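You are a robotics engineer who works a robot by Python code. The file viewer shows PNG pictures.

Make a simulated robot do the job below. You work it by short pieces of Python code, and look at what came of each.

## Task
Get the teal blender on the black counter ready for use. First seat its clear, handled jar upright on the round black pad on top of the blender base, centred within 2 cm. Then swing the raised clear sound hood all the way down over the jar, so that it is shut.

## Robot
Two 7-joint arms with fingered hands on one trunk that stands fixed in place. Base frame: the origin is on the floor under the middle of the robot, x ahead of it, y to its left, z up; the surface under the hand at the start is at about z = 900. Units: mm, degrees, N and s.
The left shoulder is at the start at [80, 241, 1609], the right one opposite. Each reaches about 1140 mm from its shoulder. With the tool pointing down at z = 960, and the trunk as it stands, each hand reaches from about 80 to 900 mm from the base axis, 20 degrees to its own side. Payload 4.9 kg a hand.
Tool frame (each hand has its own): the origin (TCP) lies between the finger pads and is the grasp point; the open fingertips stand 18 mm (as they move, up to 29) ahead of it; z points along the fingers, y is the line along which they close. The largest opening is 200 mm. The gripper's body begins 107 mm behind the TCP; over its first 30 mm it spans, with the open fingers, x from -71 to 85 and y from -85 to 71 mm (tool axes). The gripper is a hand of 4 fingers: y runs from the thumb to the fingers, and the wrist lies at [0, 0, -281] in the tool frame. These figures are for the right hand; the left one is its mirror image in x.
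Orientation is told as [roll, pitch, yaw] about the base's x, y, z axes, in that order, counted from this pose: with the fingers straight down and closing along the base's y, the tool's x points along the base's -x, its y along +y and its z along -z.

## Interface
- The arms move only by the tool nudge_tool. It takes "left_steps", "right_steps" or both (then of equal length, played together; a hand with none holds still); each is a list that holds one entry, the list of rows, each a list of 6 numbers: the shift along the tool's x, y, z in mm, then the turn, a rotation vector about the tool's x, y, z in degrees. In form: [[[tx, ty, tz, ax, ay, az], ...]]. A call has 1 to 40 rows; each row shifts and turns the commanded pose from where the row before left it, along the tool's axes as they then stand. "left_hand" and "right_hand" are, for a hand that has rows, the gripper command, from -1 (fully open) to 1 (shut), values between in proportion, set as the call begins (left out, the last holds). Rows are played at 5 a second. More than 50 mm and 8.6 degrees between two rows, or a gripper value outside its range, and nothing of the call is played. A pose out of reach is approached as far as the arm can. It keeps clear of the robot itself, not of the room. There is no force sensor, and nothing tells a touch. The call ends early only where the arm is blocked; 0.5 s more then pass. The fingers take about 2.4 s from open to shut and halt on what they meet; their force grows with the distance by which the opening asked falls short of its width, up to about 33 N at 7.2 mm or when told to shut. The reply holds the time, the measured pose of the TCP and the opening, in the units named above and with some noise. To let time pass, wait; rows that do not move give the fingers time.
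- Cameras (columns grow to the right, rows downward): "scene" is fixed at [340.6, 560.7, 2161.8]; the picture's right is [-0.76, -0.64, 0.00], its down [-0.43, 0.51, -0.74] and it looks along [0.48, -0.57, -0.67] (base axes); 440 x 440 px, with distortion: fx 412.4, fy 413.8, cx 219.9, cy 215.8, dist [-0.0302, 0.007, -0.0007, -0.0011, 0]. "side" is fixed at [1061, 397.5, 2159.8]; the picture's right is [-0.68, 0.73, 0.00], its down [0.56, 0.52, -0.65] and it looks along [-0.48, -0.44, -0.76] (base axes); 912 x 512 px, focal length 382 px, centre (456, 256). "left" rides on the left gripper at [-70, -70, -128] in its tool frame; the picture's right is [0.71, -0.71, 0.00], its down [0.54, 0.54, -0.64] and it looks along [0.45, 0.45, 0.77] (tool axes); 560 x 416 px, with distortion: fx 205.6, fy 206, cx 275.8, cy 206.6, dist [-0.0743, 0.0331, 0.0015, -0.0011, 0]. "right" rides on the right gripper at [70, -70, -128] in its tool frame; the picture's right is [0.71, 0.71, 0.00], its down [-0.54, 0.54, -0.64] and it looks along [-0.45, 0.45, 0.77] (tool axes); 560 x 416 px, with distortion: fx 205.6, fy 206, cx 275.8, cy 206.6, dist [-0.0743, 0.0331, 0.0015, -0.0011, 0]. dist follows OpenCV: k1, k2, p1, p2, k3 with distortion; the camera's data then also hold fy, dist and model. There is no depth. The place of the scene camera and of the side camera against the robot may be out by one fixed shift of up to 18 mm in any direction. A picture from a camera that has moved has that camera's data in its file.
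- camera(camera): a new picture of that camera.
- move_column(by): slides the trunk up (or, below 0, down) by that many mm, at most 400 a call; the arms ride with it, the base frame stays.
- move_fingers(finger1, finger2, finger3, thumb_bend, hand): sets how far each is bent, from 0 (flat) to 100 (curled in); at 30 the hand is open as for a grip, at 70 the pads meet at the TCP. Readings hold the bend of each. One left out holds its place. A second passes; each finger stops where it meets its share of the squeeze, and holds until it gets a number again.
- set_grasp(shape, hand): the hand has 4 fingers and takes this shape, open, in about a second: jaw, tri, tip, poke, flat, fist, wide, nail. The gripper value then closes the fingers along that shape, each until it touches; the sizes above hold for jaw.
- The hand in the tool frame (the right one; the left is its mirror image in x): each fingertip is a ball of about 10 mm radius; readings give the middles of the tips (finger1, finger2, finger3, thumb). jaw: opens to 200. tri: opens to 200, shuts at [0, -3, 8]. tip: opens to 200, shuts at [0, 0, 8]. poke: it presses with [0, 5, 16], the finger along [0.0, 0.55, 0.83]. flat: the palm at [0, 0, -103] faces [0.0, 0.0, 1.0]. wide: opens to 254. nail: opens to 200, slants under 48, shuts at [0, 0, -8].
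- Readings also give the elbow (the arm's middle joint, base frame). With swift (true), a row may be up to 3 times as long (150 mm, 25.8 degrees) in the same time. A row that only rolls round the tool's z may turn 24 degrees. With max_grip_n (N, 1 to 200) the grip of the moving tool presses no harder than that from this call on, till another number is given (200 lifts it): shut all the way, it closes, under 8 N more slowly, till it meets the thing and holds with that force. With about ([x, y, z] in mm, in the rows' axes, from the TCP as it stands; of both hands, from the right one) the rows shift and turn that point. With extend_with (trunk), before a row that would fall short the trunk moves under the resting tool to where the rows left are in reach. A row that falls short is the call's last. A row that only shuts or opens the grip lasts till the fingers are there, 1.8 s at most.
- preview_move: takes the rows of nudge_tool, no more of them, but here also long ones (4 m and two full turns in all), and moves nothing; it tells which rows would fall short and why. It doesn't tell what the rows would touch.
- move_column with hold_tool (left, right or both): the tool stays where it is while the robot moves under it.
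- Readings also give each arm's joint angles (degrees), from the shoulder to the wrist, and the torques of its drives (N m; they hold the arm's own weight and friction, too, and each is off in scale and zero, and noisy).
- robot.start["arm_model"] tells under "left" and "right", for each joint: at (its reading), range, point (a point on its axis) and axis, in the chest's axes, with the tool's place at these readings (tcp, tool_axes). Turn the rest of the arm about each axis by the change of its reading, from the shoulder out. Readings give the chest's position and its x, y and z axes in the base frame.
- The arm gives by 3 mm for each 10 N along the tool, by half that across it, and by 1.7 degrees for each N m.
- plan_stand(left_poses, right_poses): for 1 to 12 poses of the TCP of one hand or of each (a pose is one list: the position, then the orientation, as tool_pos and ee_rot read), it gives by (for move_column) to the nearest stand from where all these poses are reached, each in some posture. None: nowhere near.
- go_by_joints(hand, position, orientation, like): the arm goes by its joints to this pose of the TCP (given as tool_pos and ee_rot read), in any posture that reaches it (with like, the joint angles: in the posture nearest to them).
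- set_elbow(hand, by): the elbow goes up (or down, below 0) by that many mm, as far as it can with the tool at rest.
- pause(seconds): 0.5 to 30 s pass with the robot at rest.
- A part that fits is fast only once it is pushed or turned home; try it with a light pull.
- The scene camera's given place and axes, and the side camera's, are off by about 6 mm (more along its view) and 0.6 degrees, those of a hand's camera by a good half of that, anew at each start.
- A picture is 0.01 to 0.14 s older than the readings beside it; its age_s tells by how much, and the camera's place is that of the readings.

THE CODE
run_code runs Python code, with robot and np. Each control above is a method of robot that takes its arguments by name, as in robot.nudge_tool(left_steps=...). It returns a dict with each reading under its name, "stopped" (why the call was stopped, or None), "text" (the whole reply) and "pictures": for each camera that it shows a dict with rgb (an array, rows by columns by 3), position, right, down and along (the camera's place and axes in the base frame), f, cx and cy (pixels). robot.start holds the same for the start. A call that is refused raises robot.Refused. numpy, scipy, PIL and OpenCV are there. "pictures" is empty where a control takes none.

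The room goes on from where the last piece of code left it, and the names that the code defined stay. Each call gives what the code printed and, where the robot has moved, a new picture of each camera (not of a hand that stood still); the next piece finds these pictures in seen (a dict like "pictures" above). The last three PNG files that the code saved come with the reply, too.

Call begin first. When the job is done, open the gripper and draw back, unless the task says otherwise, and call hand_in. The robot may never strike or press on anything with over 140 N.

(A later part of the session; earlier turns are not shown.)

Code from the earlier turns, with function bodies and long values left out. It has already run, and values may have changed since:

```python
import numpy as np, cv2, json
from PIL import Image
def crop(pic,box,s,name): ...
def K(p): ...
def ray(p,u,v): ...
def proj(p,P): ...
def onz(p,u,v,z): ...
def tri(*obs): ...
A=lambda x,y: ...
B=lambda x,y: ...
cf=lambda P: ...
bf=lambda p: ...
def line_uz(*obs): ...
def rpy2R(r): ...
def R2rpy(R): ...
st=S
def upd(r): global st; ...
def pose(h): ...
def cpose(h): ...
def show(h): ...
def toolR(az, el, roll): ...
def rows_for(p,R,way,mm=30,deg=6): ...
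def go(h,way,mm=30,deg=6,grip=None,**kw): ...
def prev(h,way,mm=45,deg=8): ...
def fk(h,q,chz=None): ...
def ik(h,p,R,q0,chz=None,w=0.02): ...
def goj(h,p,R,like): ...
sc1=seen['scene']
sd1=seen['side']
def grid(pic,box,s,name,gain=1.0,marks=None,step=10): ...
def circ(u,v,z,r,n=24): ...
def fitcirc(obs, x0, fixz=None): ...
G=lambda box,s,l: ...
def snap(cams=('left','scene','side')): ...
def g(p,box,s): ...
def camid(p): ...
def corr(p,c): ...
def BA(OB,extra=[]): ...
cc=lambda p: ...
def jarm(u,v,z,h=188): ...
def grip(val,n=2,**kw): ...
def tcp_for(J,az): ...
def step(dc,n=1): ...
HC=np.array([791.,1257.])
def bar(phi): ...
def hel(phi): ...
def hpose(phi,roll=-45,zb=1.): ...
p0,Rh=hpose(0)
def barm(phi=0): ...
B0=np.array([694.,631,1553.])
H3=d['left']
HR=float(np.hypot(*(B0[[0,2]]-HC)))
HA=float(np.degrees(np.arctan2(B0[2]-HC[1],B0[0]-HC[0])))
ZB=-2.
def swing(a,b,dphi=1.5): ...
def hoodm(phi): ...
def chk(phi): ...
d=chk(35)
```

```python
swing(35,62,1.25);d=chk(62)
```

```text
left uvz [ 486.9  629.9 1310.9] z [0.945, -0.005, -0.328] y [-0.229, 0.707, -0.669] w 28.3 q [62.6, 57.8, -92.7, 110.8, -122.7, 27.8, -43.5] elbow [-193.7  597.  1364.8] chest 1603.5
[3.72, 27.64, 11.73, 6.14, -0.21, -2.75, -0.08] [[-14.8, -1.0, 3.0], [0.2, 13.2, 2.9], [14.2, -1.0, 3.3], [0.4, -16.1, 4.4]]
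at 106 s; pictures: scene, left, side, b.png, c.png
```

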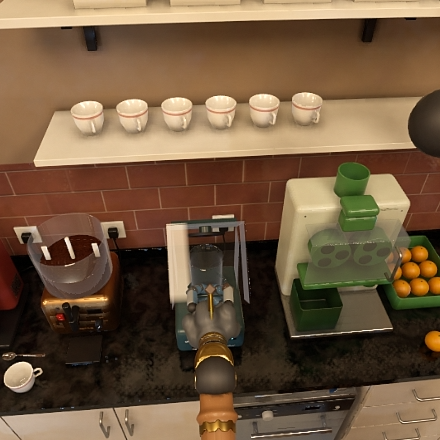

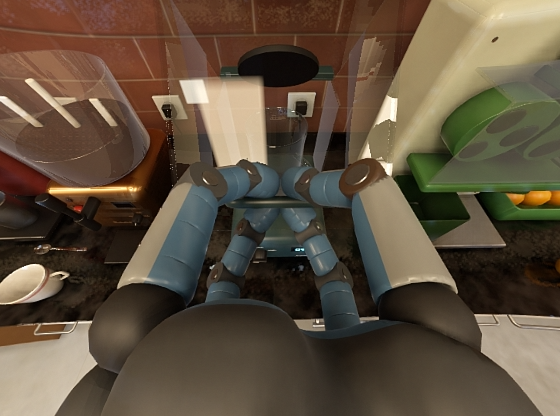

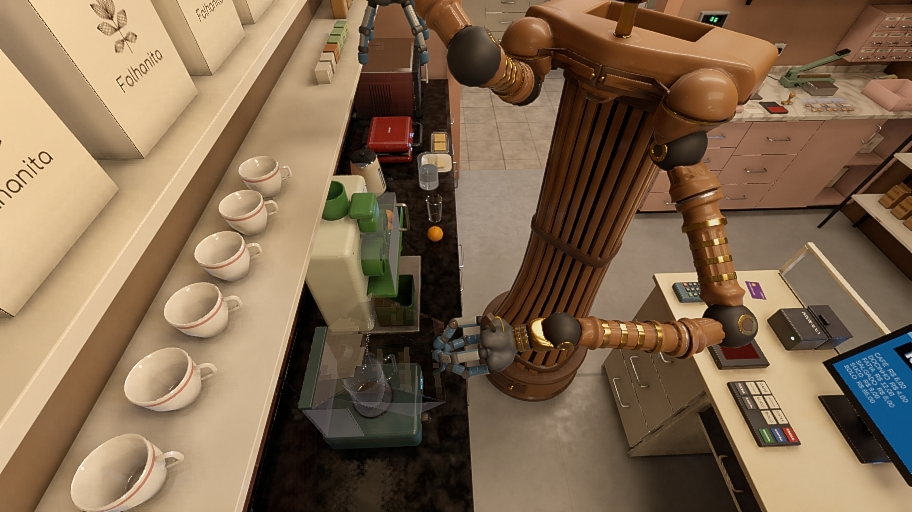

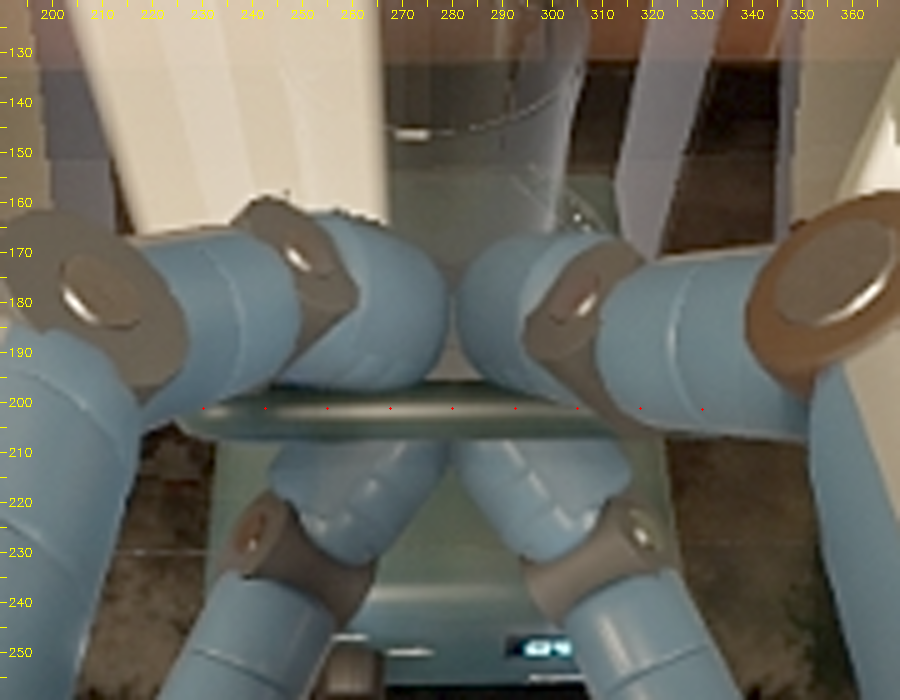

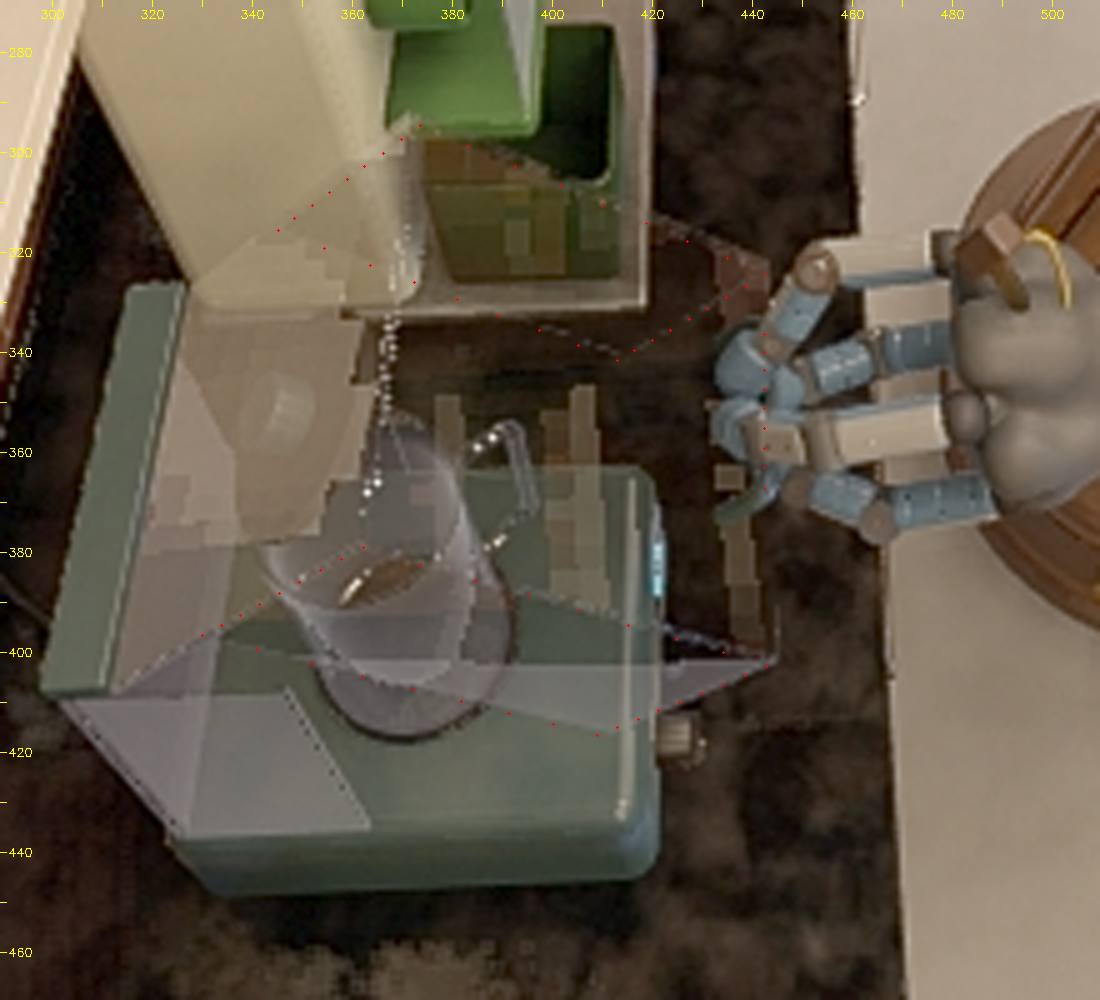

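```python
prev('left',[hpose(ph,zb=ZB) for ph in np.arange(64,112,2)])
r=swing(62,85,1.0);print(st['left_joint torques'],st['left_fingertips'])
d=chk(85)
```

```text
24 every row is in reach
left fingertips at the last pose, as now bent (base frame): [[844.0, 54.0, 1075.0], [842.0, 56.0, 1055.0], [828.0, 42.0, 1055.0], [830.0, 39.0, 1075.0]]
left uvz [ 491.6  629.5 1186.9] z [0.982, 0.0, -0.191] y [-0.136, 0.704, -0.697] w 27.2 q [61.2, 58.2, -109.8, 97.5, -114.1, -1.8, -55.9] elbow [-187.8  594.5 1355.1] chest 1603.5
[5.07, 27.49, 10.05, 4.74, -0.2, -1.46, -0.11] [[-14.1, -1.2, 2.9], [-0.1, 12.7, 2.6], [12.8, -1.2, 3.0], [0.4, -16.1, 4.4]]
[5.07, 27.49, 10.05, 4.74, -0.2, -1.46, -0.11] [[-14.1, -1.2, 2.9], [-0.1, 12.7, 2.6], [12.8, -1.2, 3.0], [0.4, -16.1, 4.4]]
at 111 s; pictures: scene, left, side, b.png, c.png
```

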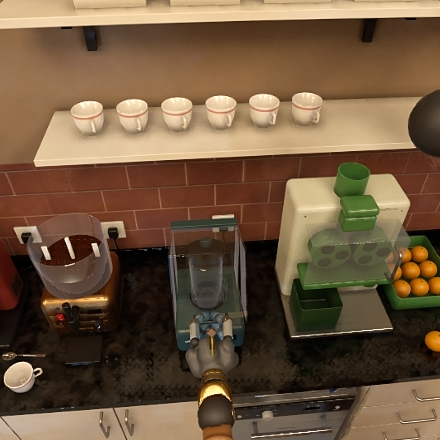

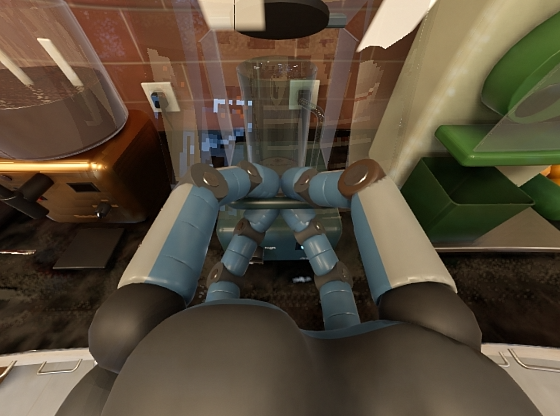

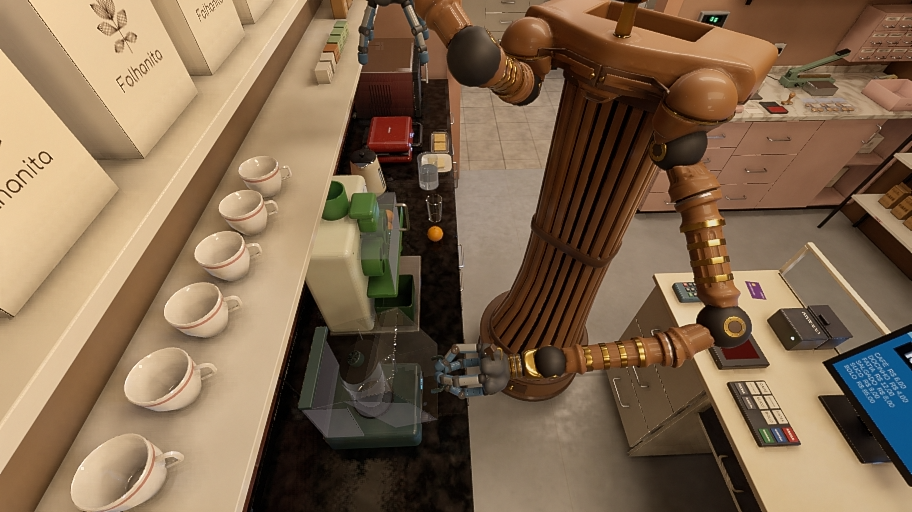

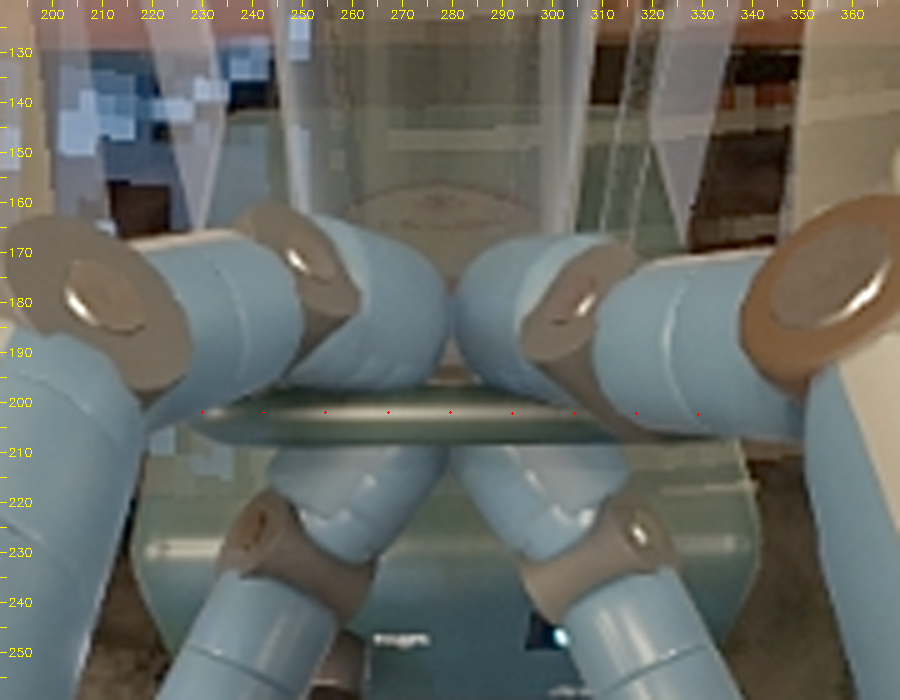

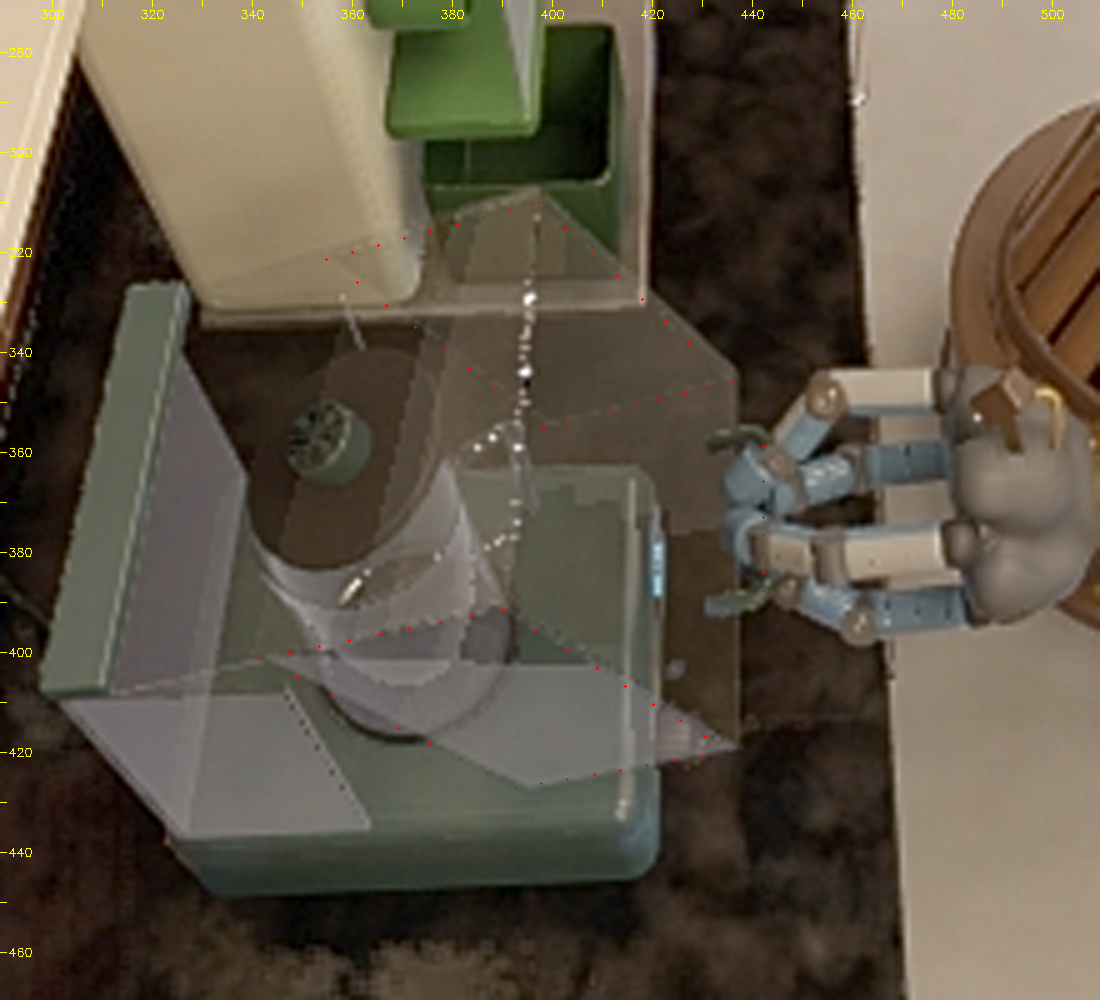

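```python
swing(85,104,1.0);d=chk(104)
```

```text
left uvz [ 529.4  629.5 1093.7] z [0.99, 0.0, -0.139] y [-0.098, 0.71, -0.697] w 27.2 q [48.7, 57.8, -116.6, 79.5, -118.3, -20.1, -47.7] elbow [-102.8  597.  1347.6] chest 1602.4
[5.14, 28.11, 6.22, 1.62, -0.14, 0.36, -0.13] [[-14.1, -1.2, 2.9], [-0.1, 12.7, 2.6], [12.8, -1.2, 3.0], [0.4, -16.1, 4.4]]
at 115 s; pictures: scene, left, side, b.png, c.png
```

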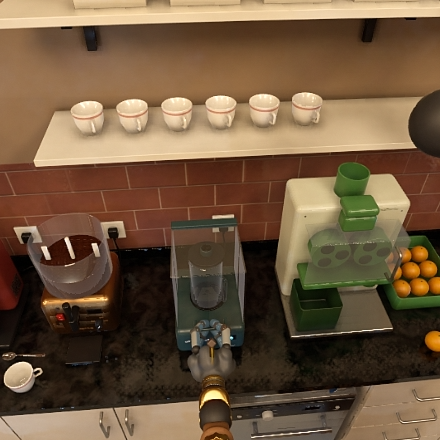

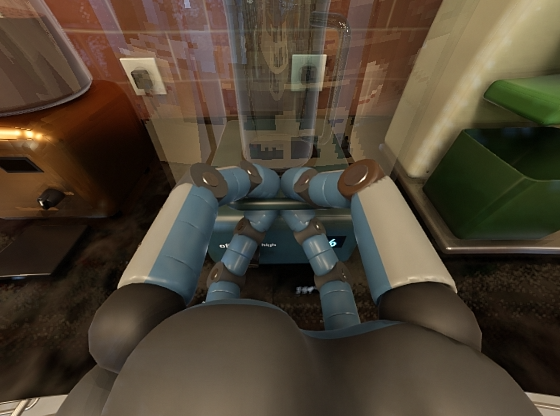

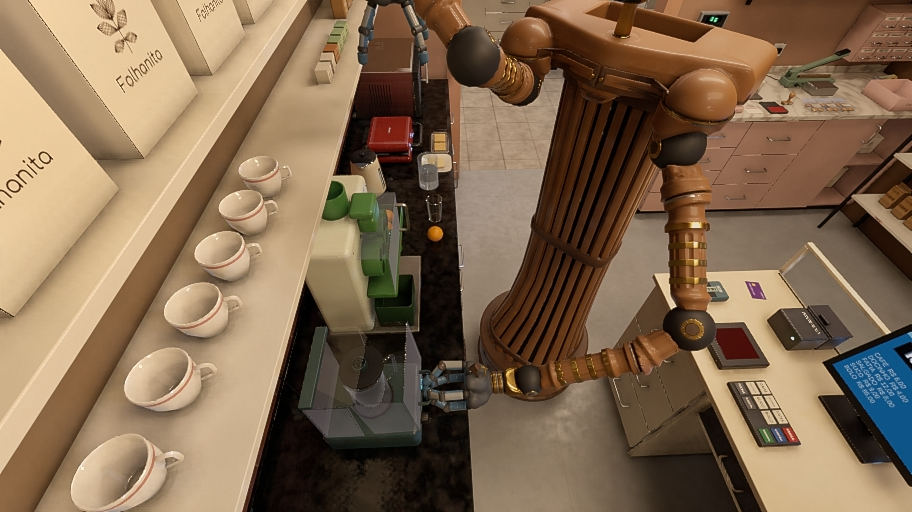

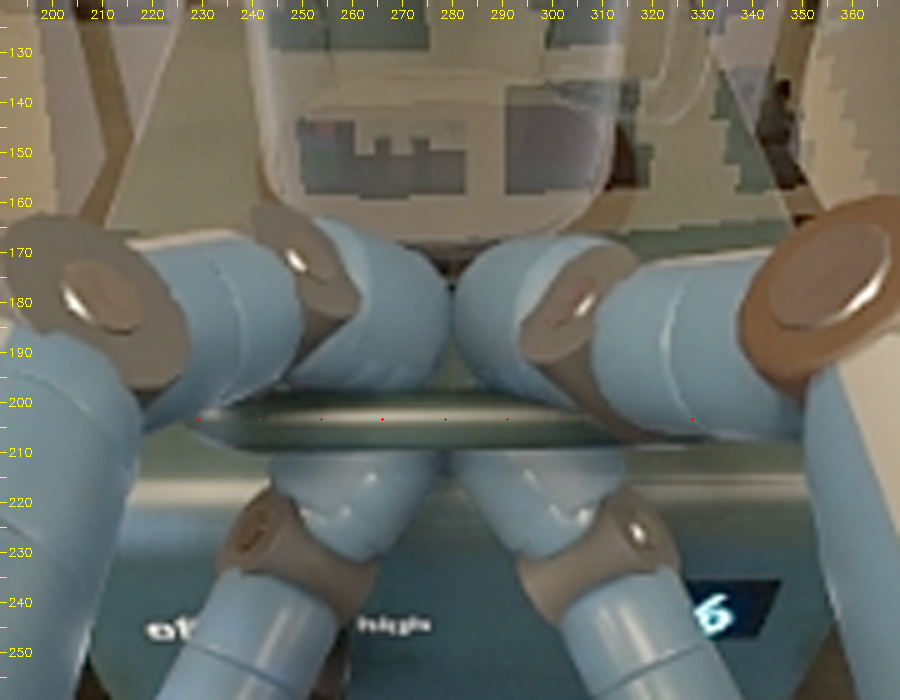

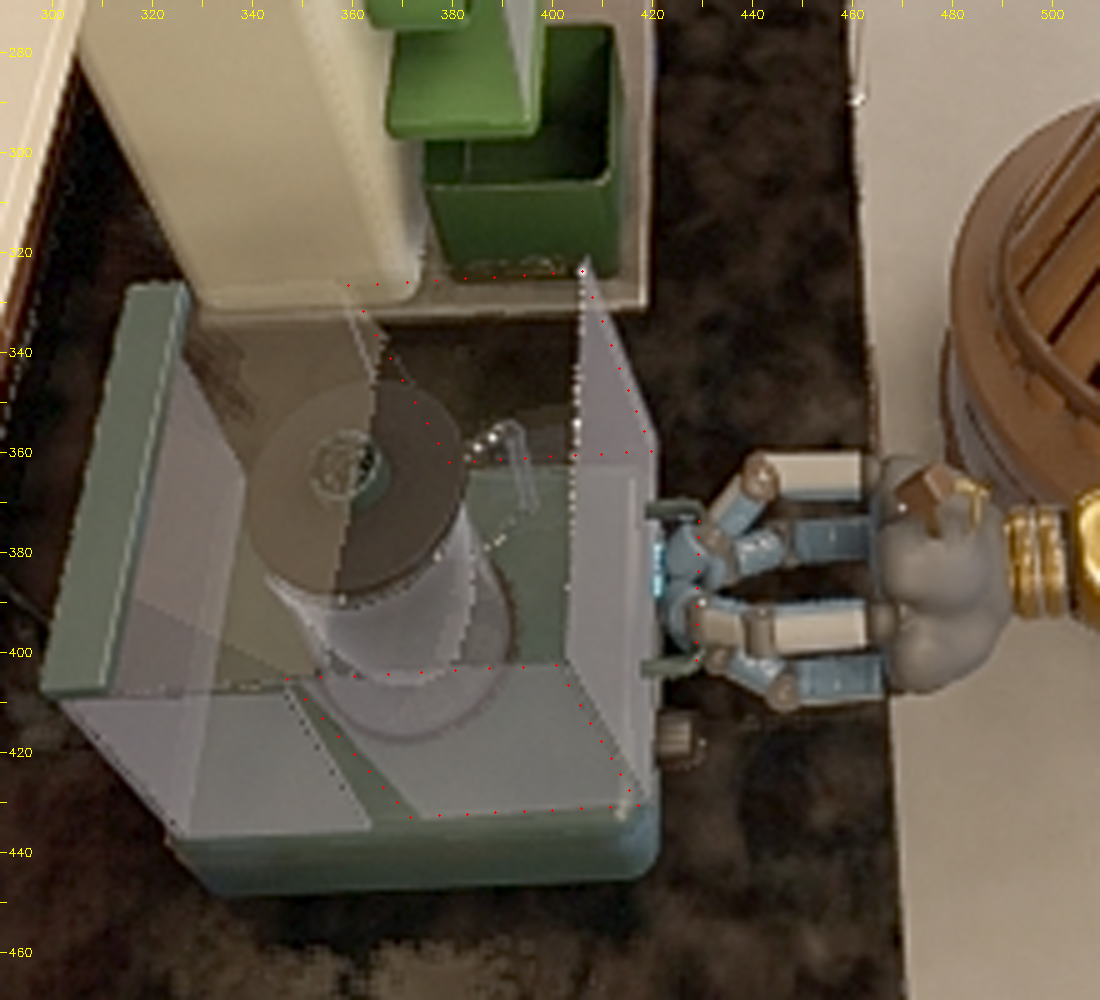

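```python
def inc(a,b):
    rows=rows_for(*hpose(a,zb=ZB),[hpose(b,zb=ZB)],3,5)
    upd(robot.nudge_tool(left_steps=[rows]))
    p,R=cpose('left');q=p+R[:,2]*ZB
    ang=(np.degrees(np.arctan2(q[2]-HC[1],q[0]-HC[0]))%360)-HA
    print(b,round(ang,2),p,st['left_joint torques'],st['left_fingertips'][0],st['left_fingertips'][1]);return ang
last=104
for ph in [105,106,107,108,109,110,111]:
    ang=inc(last,ph);last=ph
    if ph-ang>0.9 or st['left_joint torques'][5]>3: break
d=chk(last)
```

```text
105 104.57 [ 532.3  629.6 1089.3] [5.33, 27.51, 6.05, 2.31, -0.16, 0.24, -0.14] [-14.1, -1.2, 2.9] [-0.1, 12.7, 2.6]
106 105.42 [ 536.3  629.7 1086.4] [5.75, 27.26, 5.74, 1.96, -0.17, 0.61, -0.17] [-14.1, -1.2, 2.9] [0.3, 12.4, 2.9]
107 106.49 [ 538.9  629.9 1081.2] [5.1, 27.29, 5.73, 1.83, -0.19, 0.38, -0.13] [-14.1, -1.2, 2.9] [0.3, 12.4, 2.9]
108 107.75 [ 542.4  630.1 1075.4] [5.32, 28.02, 6.22, 1.96, -0.13, 0.17, -0.19] [-14.2, -1.4, 3.8] [0.5, 10.3, 2.6]
109 108.41 [ 545.3  629.6 1073.1] [4.95, 28.22, 6.59, 2.1, -0.14, -0.08, -0.18] [-13.7, -0.9, 3.9] [0.4, 10.8, 3.7]
110 109.4 [ 548.5  628.7 1068.8] [5.45, 27.78, 5.68, 1.84, -0.22, 0.3, -0.22] [-13.7, -0.9, 3.9] [0.4, 10.8, 3.7]
111 110.2 [ 551.2  630.7 1065.5] [3.44, 24.95, 3.69, 1.18, -0.25, 2.59, -0.27] [-10.8, -1.6, 3.6] [-1.7, 8.2, 2.2]
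[3.44, 24.95, 3.69, 1.18, -0.25, 2.59, -0.27] [[-10.8, -1.6, 3.6], [-1.7, 8.2, 2.2], [9.1, -2.3, 2.6], [0.2, -15.3, 4.6]]
at 121 s; pictures: scene, left, side, b.png, c.png
```

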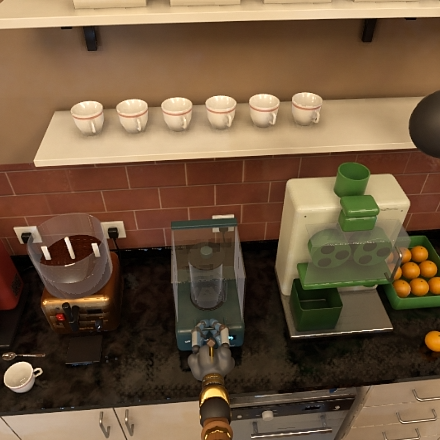

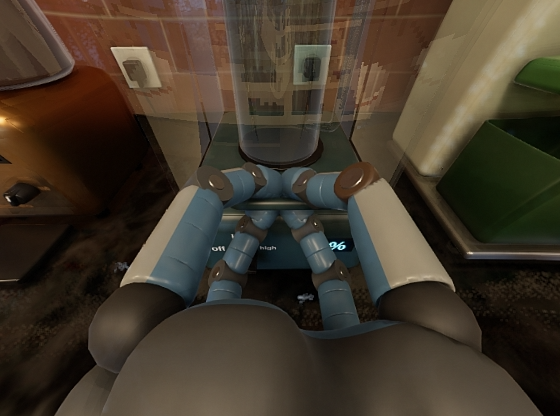

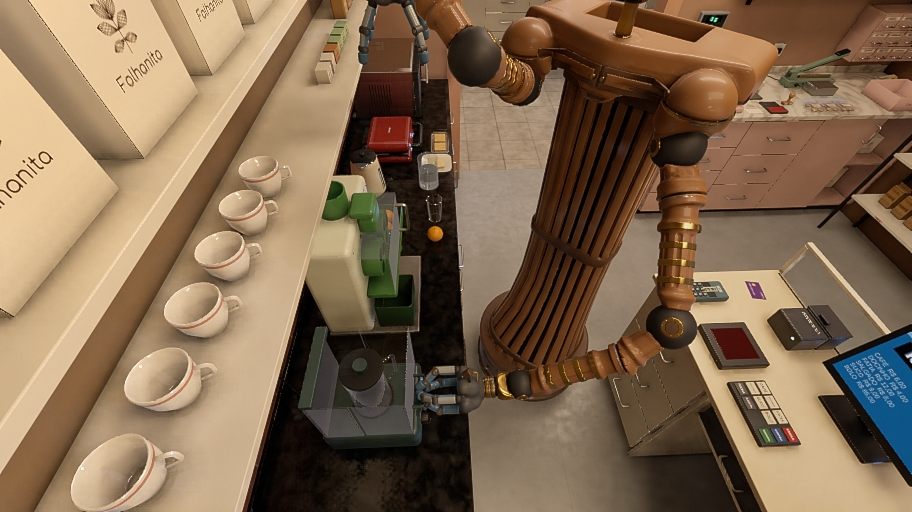

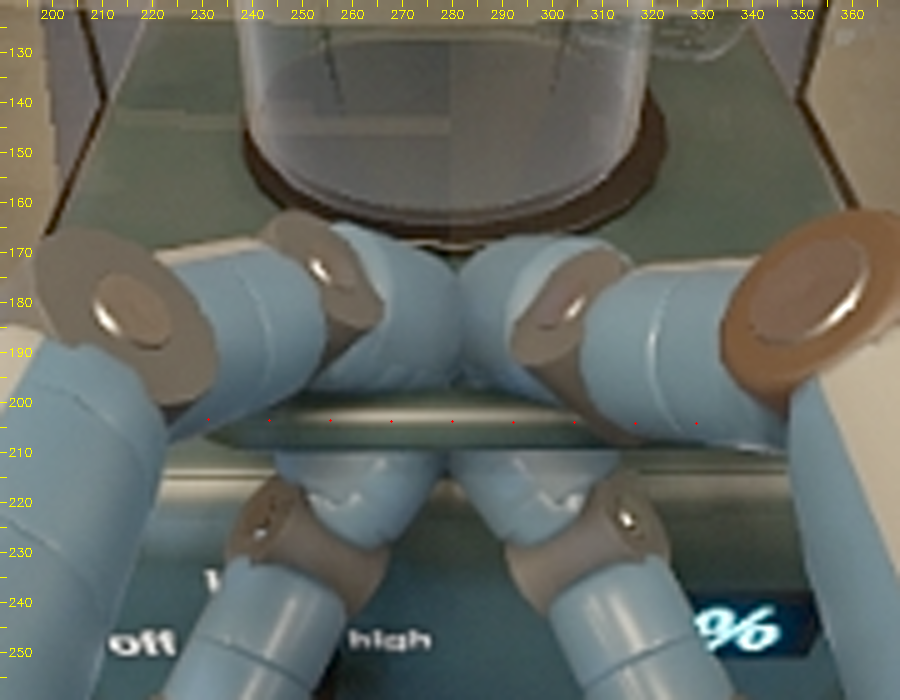

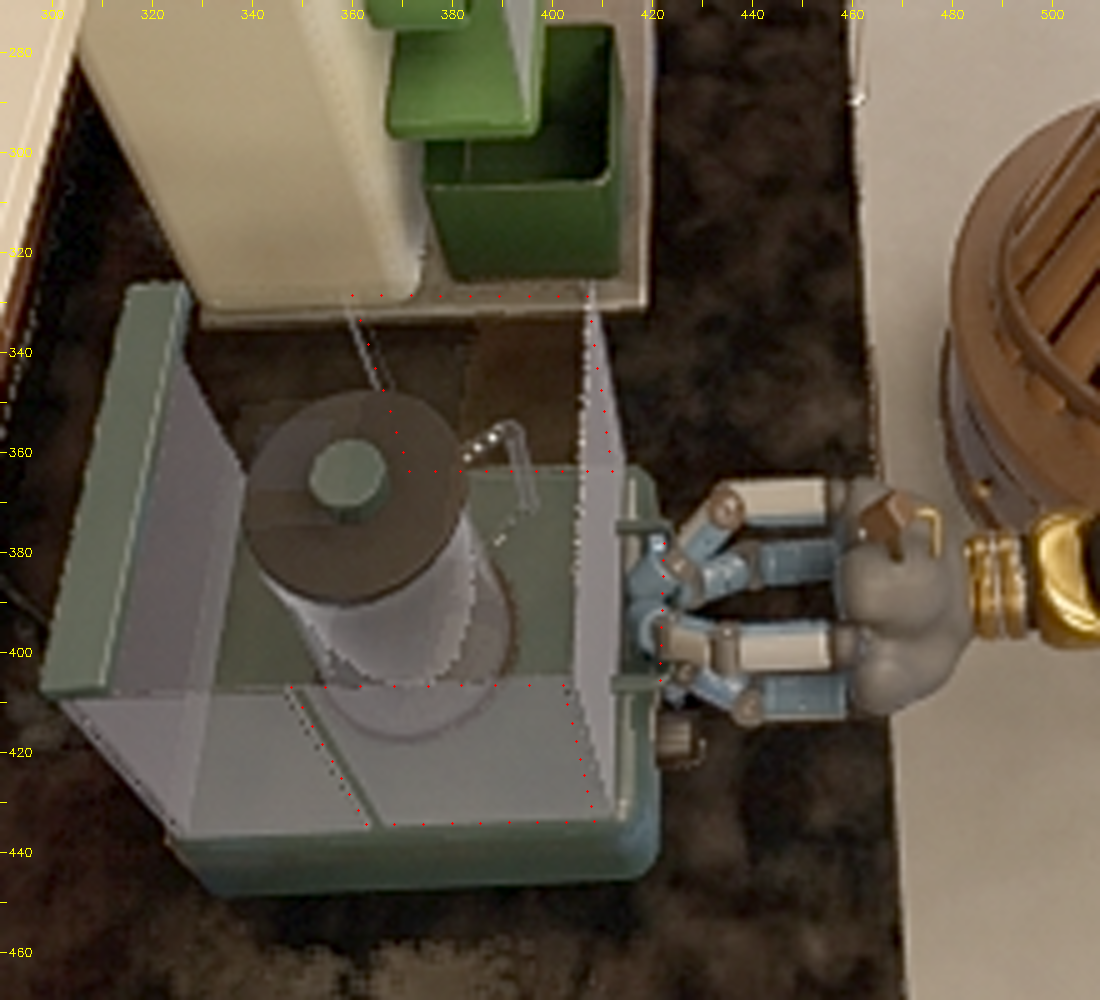

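```python
dA=d
inc(111,111.5);dB=snap()
grid(cc(dA['side']),(330,380,440,450),6,'a1.png',1.5);grid(cc(dB['side']),(330,380,440,450),6,'a2.png',1.5)
inc(111.5,110.6)
grip(0.6,n=4);show('left');print(st['left_joint torques'])
d=snap()
grid(cc(d['side']),(330,380,440,450),6,'a3.png',1.5)
Image.fromarray(np.vstack([np.array(Image.open(f'a{i}.png')) for i in (1,2,3)])).save('a.png')
import os
for i in (1,2,3): os.remove(f'a{i}.png')
grid(cc(d['left']),(170,100,390,280),5,'b.png',1.5)
```

```text
111.5 110.34 [ 550.   630.4 1063.6] [2.98, 24.24, 3.47, 0.16, -0.26, 2.88, -0.18] [-10.9, -1.8, 3.2] [-2.6, 7.7, 2.3]
110.6 110.15 [ 551.1  630.6 1065.7] [4.48, 26.27, 4.42, 1.51, -0.32, 0.97, -0.18] [-10.9, -1.8, 3.2] [-2.6, 7.7, 2.3]
0.6 40.4 [[-30.2, 0.9, 7.7], [-0.6, 28.6, 7.8], [29.7, -0.5, 7.9], [0.1, -30.5, 8.1]] [62.0, 62.0, 62.0, 62.0]
left uvz [ 548.3  632.1 1062.3] z [0.991, 0.007, -0.136] y [-0.1, 0.709, -0.698] w 40.4 q [43.1, 56.4, -117.0, 71.4, -118.9, -24.7, -45.1] elbow [ -71.1  588.2 1340.4] chest 1603.4
[1.8, 32.24, 9.89, 4.58, -0.14, -2.88, -0.14]
at 124 s; pictures: scene, left, side, a.png, b.png
```

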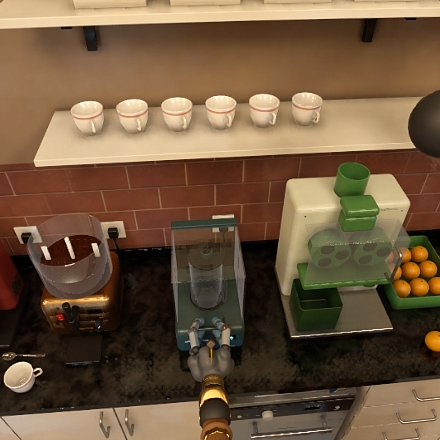

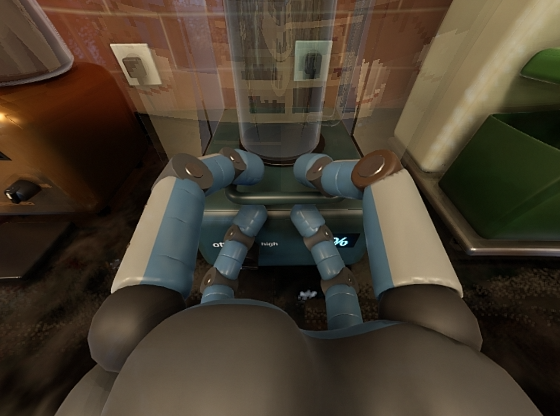

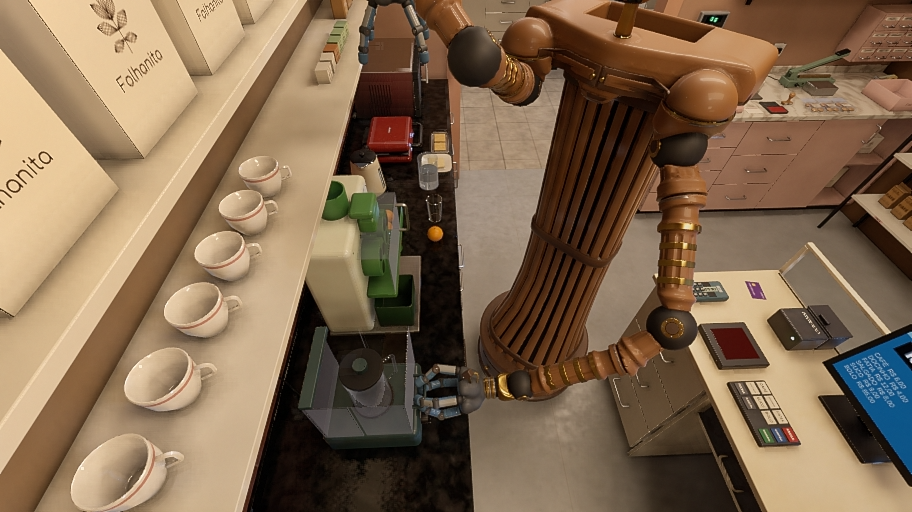

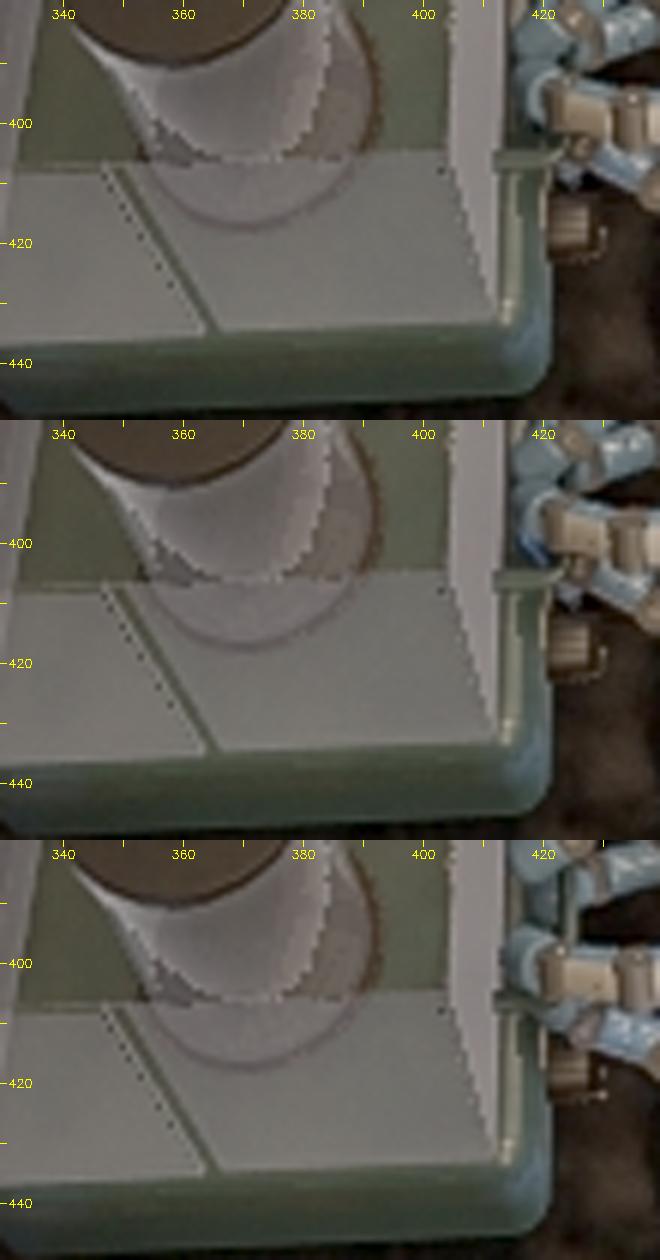

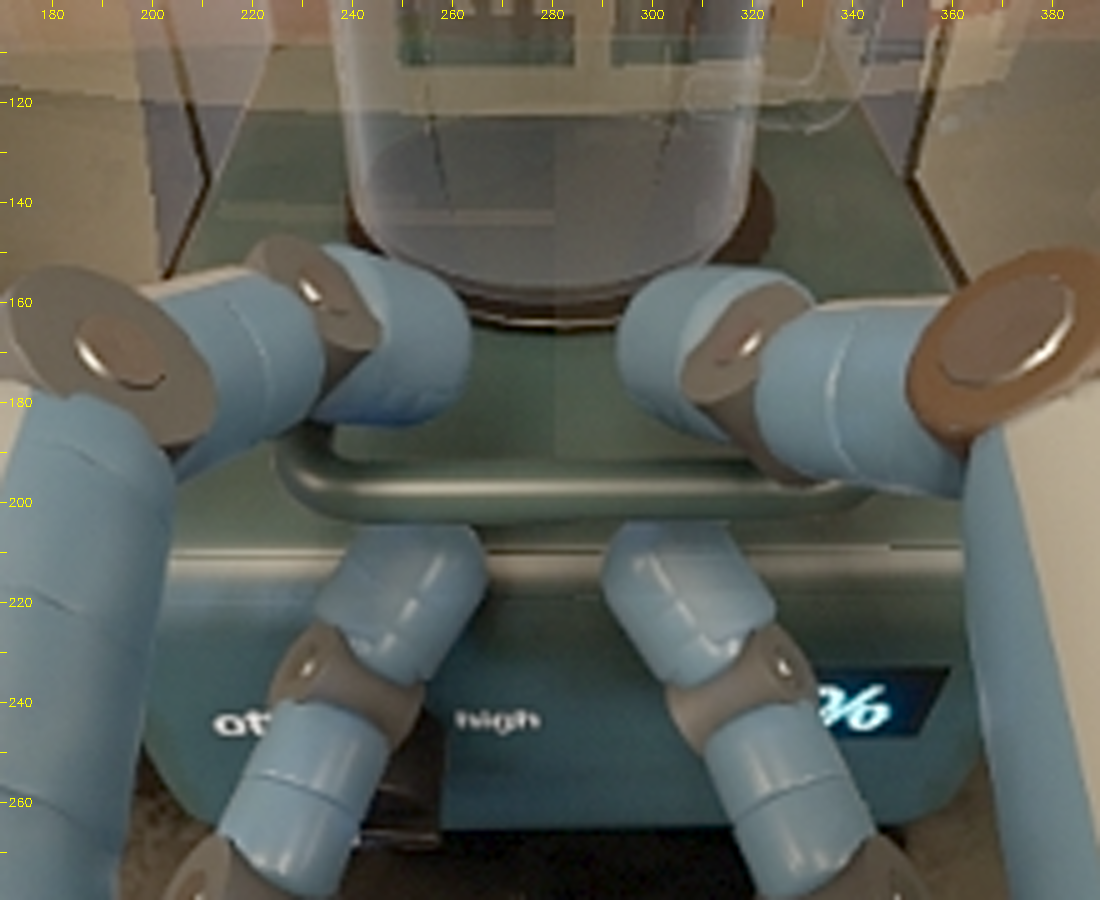

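```python
step([0,0,3.5]);show('left')
p,R=cpose('left')
go('left',[(p-R[:,2]*30+[0,0,-1.5],R)],mm=4);print(st['left_joint torques'])
go('left',[(p-R[:,2]*120+[0,0,30],R)],mm=15)
go('left',[(np.array([400,660,1220.]),toolR(0,0,-45))],mm=20,deg=4)
grip(-1.0,n=10)
upd(robot.pause(seconds=3))
d=snap()
grid(cc(d['left']),(190,60,400,280),5,'a.png',1.5)
grid(cc(d['side']),(290,310,460,470),6,'b.png',1.5)
grid(cc(d['scene']),(150,200,290,370),6,'c.png',1.5)
```

```text
left uvz [ 548.1  632.2 1063.8] z [0.991, 0.008, -0.137] y [-0.102, 0.709, -0.698] w 40.4 q [43.3, 56.5, -116.8, 71.9, -118.7, -24.2, -45.4] elbow [ -75.2  588.4 1343. ] chest 1603.4
left uvz [ 519.5  632.  1070.2] z [0.991, 0.009, -0.135] y [-0.101, 0.71, -0.697] w 40.4 q [48.1, 57.0, -118.9, 76.3, -119.0, -23.9, -46.7] elbow [-102.8  593.6 1341.5] chest 1603.4
[1.02, 30.8, 9.84, 4.61, -0.28, -3.16, -0.1]
left uvz [ 428.3  632.2 1107.3] z [0.991, 0.002, -0.137] y [-0.099, 0.707, -0.7] w 40.4 q [62.0, 62.2, -124.8, 91.2, -119.1, -21.9, -49.1] elbow [-198.3  602.9 1373.5] chest 1602.9
left uvz [ 401.   659.6 1220.5] z [1.0, 0.002, -0.004] y [-0.004, 0.707, -0.707] w 40.4 q [67.2, 69.4, -123.0, 99.4, -119.5, -26.4, -44.6] elbow [-245.5  617.9 1425.8] chest 1603.2
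-1.0 198.9 [[-110.0, 0.0, 8.0], [0.7, 109.6, 8.1], [109.8, 0.3, 7.8], [0.4, -110.2, 7.4]] [30.0, 30.0, 30.0, 30.0]
at 138 s; pictures: scene, left, side, a.png, b.png, c.png
```

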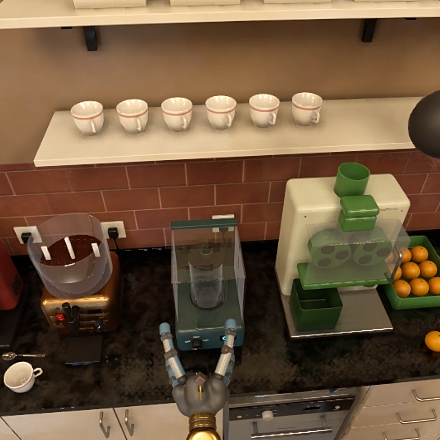

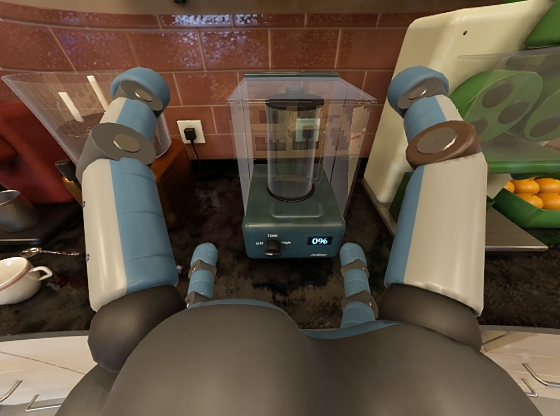

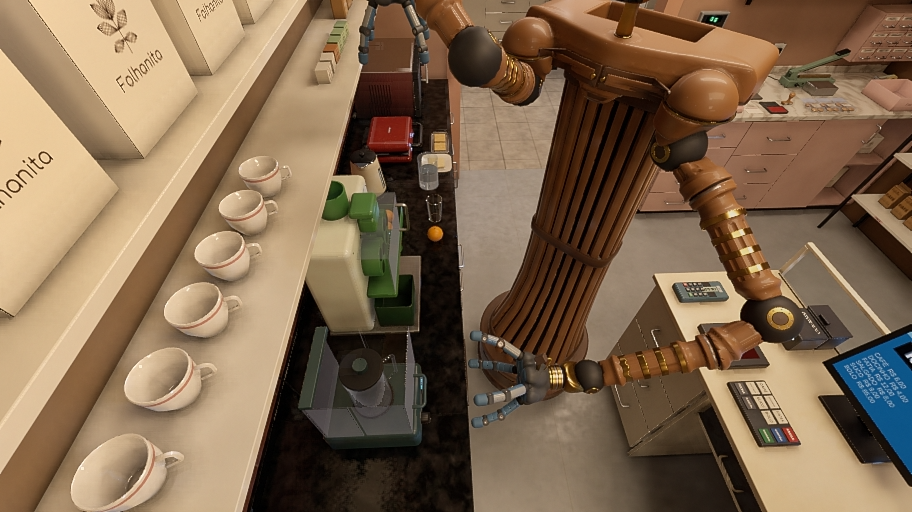

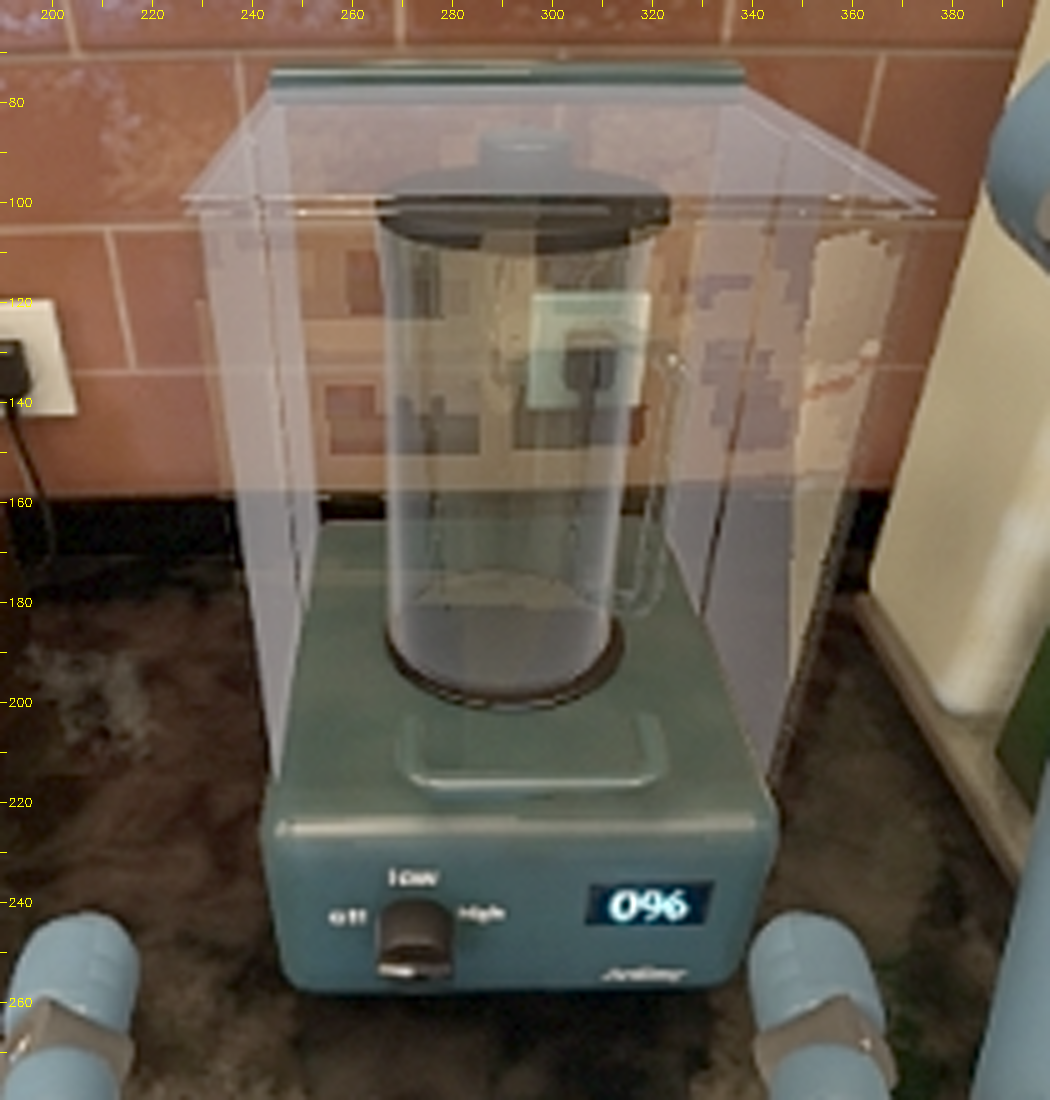

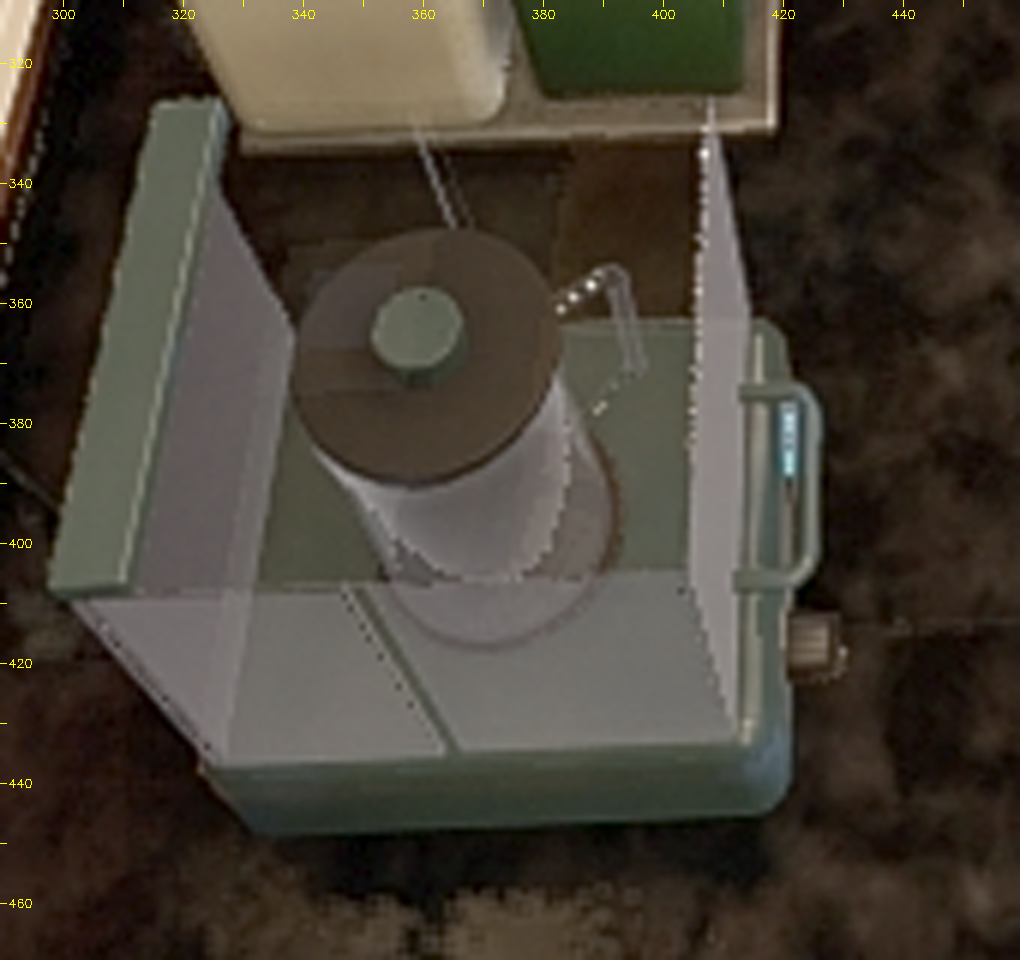

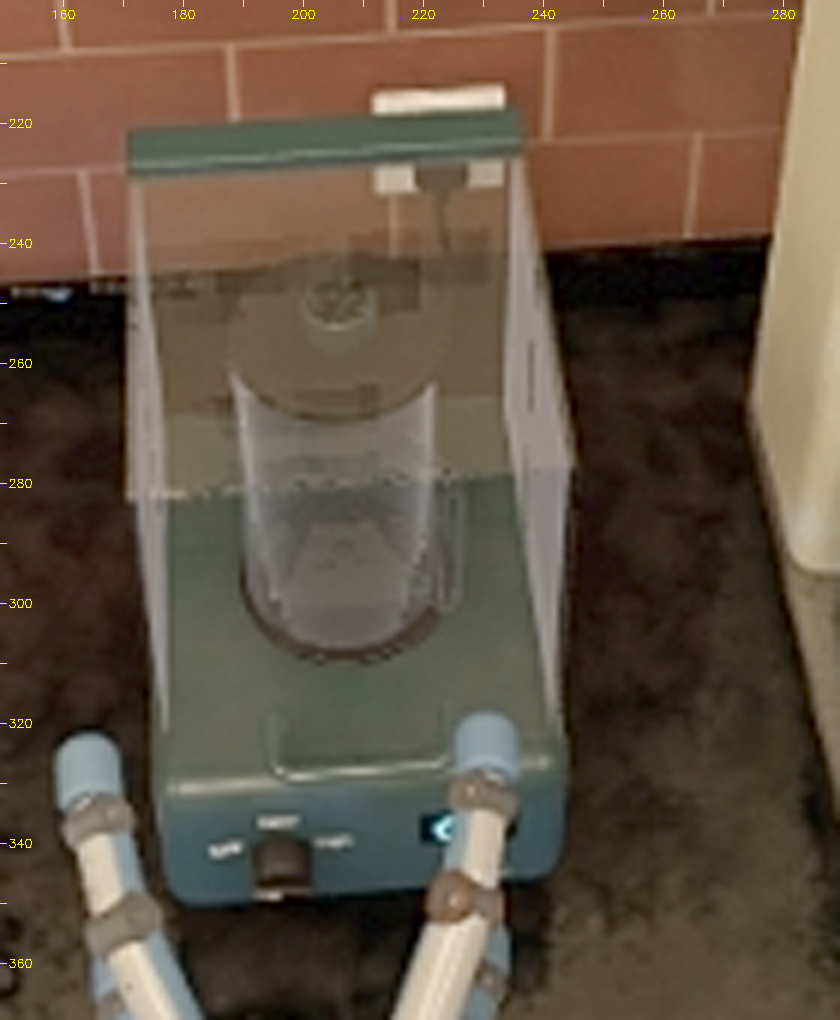

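```python
LF=d['left']
jb=G((190,60),5,[(393,640),(420,672),(460,687),(505,692),(550,686),(585,668),(606,642)])
pd_=G((190,60),5,[(386,645),(410,683),(455,704),(505,710),(560,701),(605,676),(624,635)])
a_,_=fitcirc([(cc(LF),jb)],[694,631,1032,54],1033);b_,_=fitcirc([(cc(LF),pd_)],[694,631,1030,60],1031)
print('jar',a_,'pad',b_,'offset mm',np.hypot(*(a_[:2]-b_[:2])))
go('left',[(np.array([310,720,1270.]),toolR(10,0,-45))],mm=20,deg=4)
d=snap()
df=cv2.absdiff(cv2.GaussianBlur(d['side']['rgb'],(3,3),0),cv2.GaussianBlur(sd1['rgb'],(3,3),0))
df2=cv2.absdiff(cv2.GaussianBlur(d['scene']['rgb'],(3,3),0),cv2.GaussianBlur(sc1['rgb'],(3,3),0))
Image.fromarray(np.clip(np.hstack([df,np.pad(df2,((0,72),(0,0),(0,0)))]).astype(int)*3,0,255).astype(np.uint8)).save('a.png')
```

```text
jar [ 693.4  634.3 1032.    53.3] pad [ 688.9  632.3 1030.    58.8] offset mm 5.012584564438227
left uvz [ 309.   721.1 1270.4] z [0.986, 0.169, 0.005] y [-0.115, 0.695, -0.71] w 198.9 q [81.7, 70.5, -120.3, 107.9, -116.8, -20.9, -47.9] elbow [-341.2  578.3 1432.8] chest 1602.9
at 139 s; pictures: scene, left, side, a.png
```

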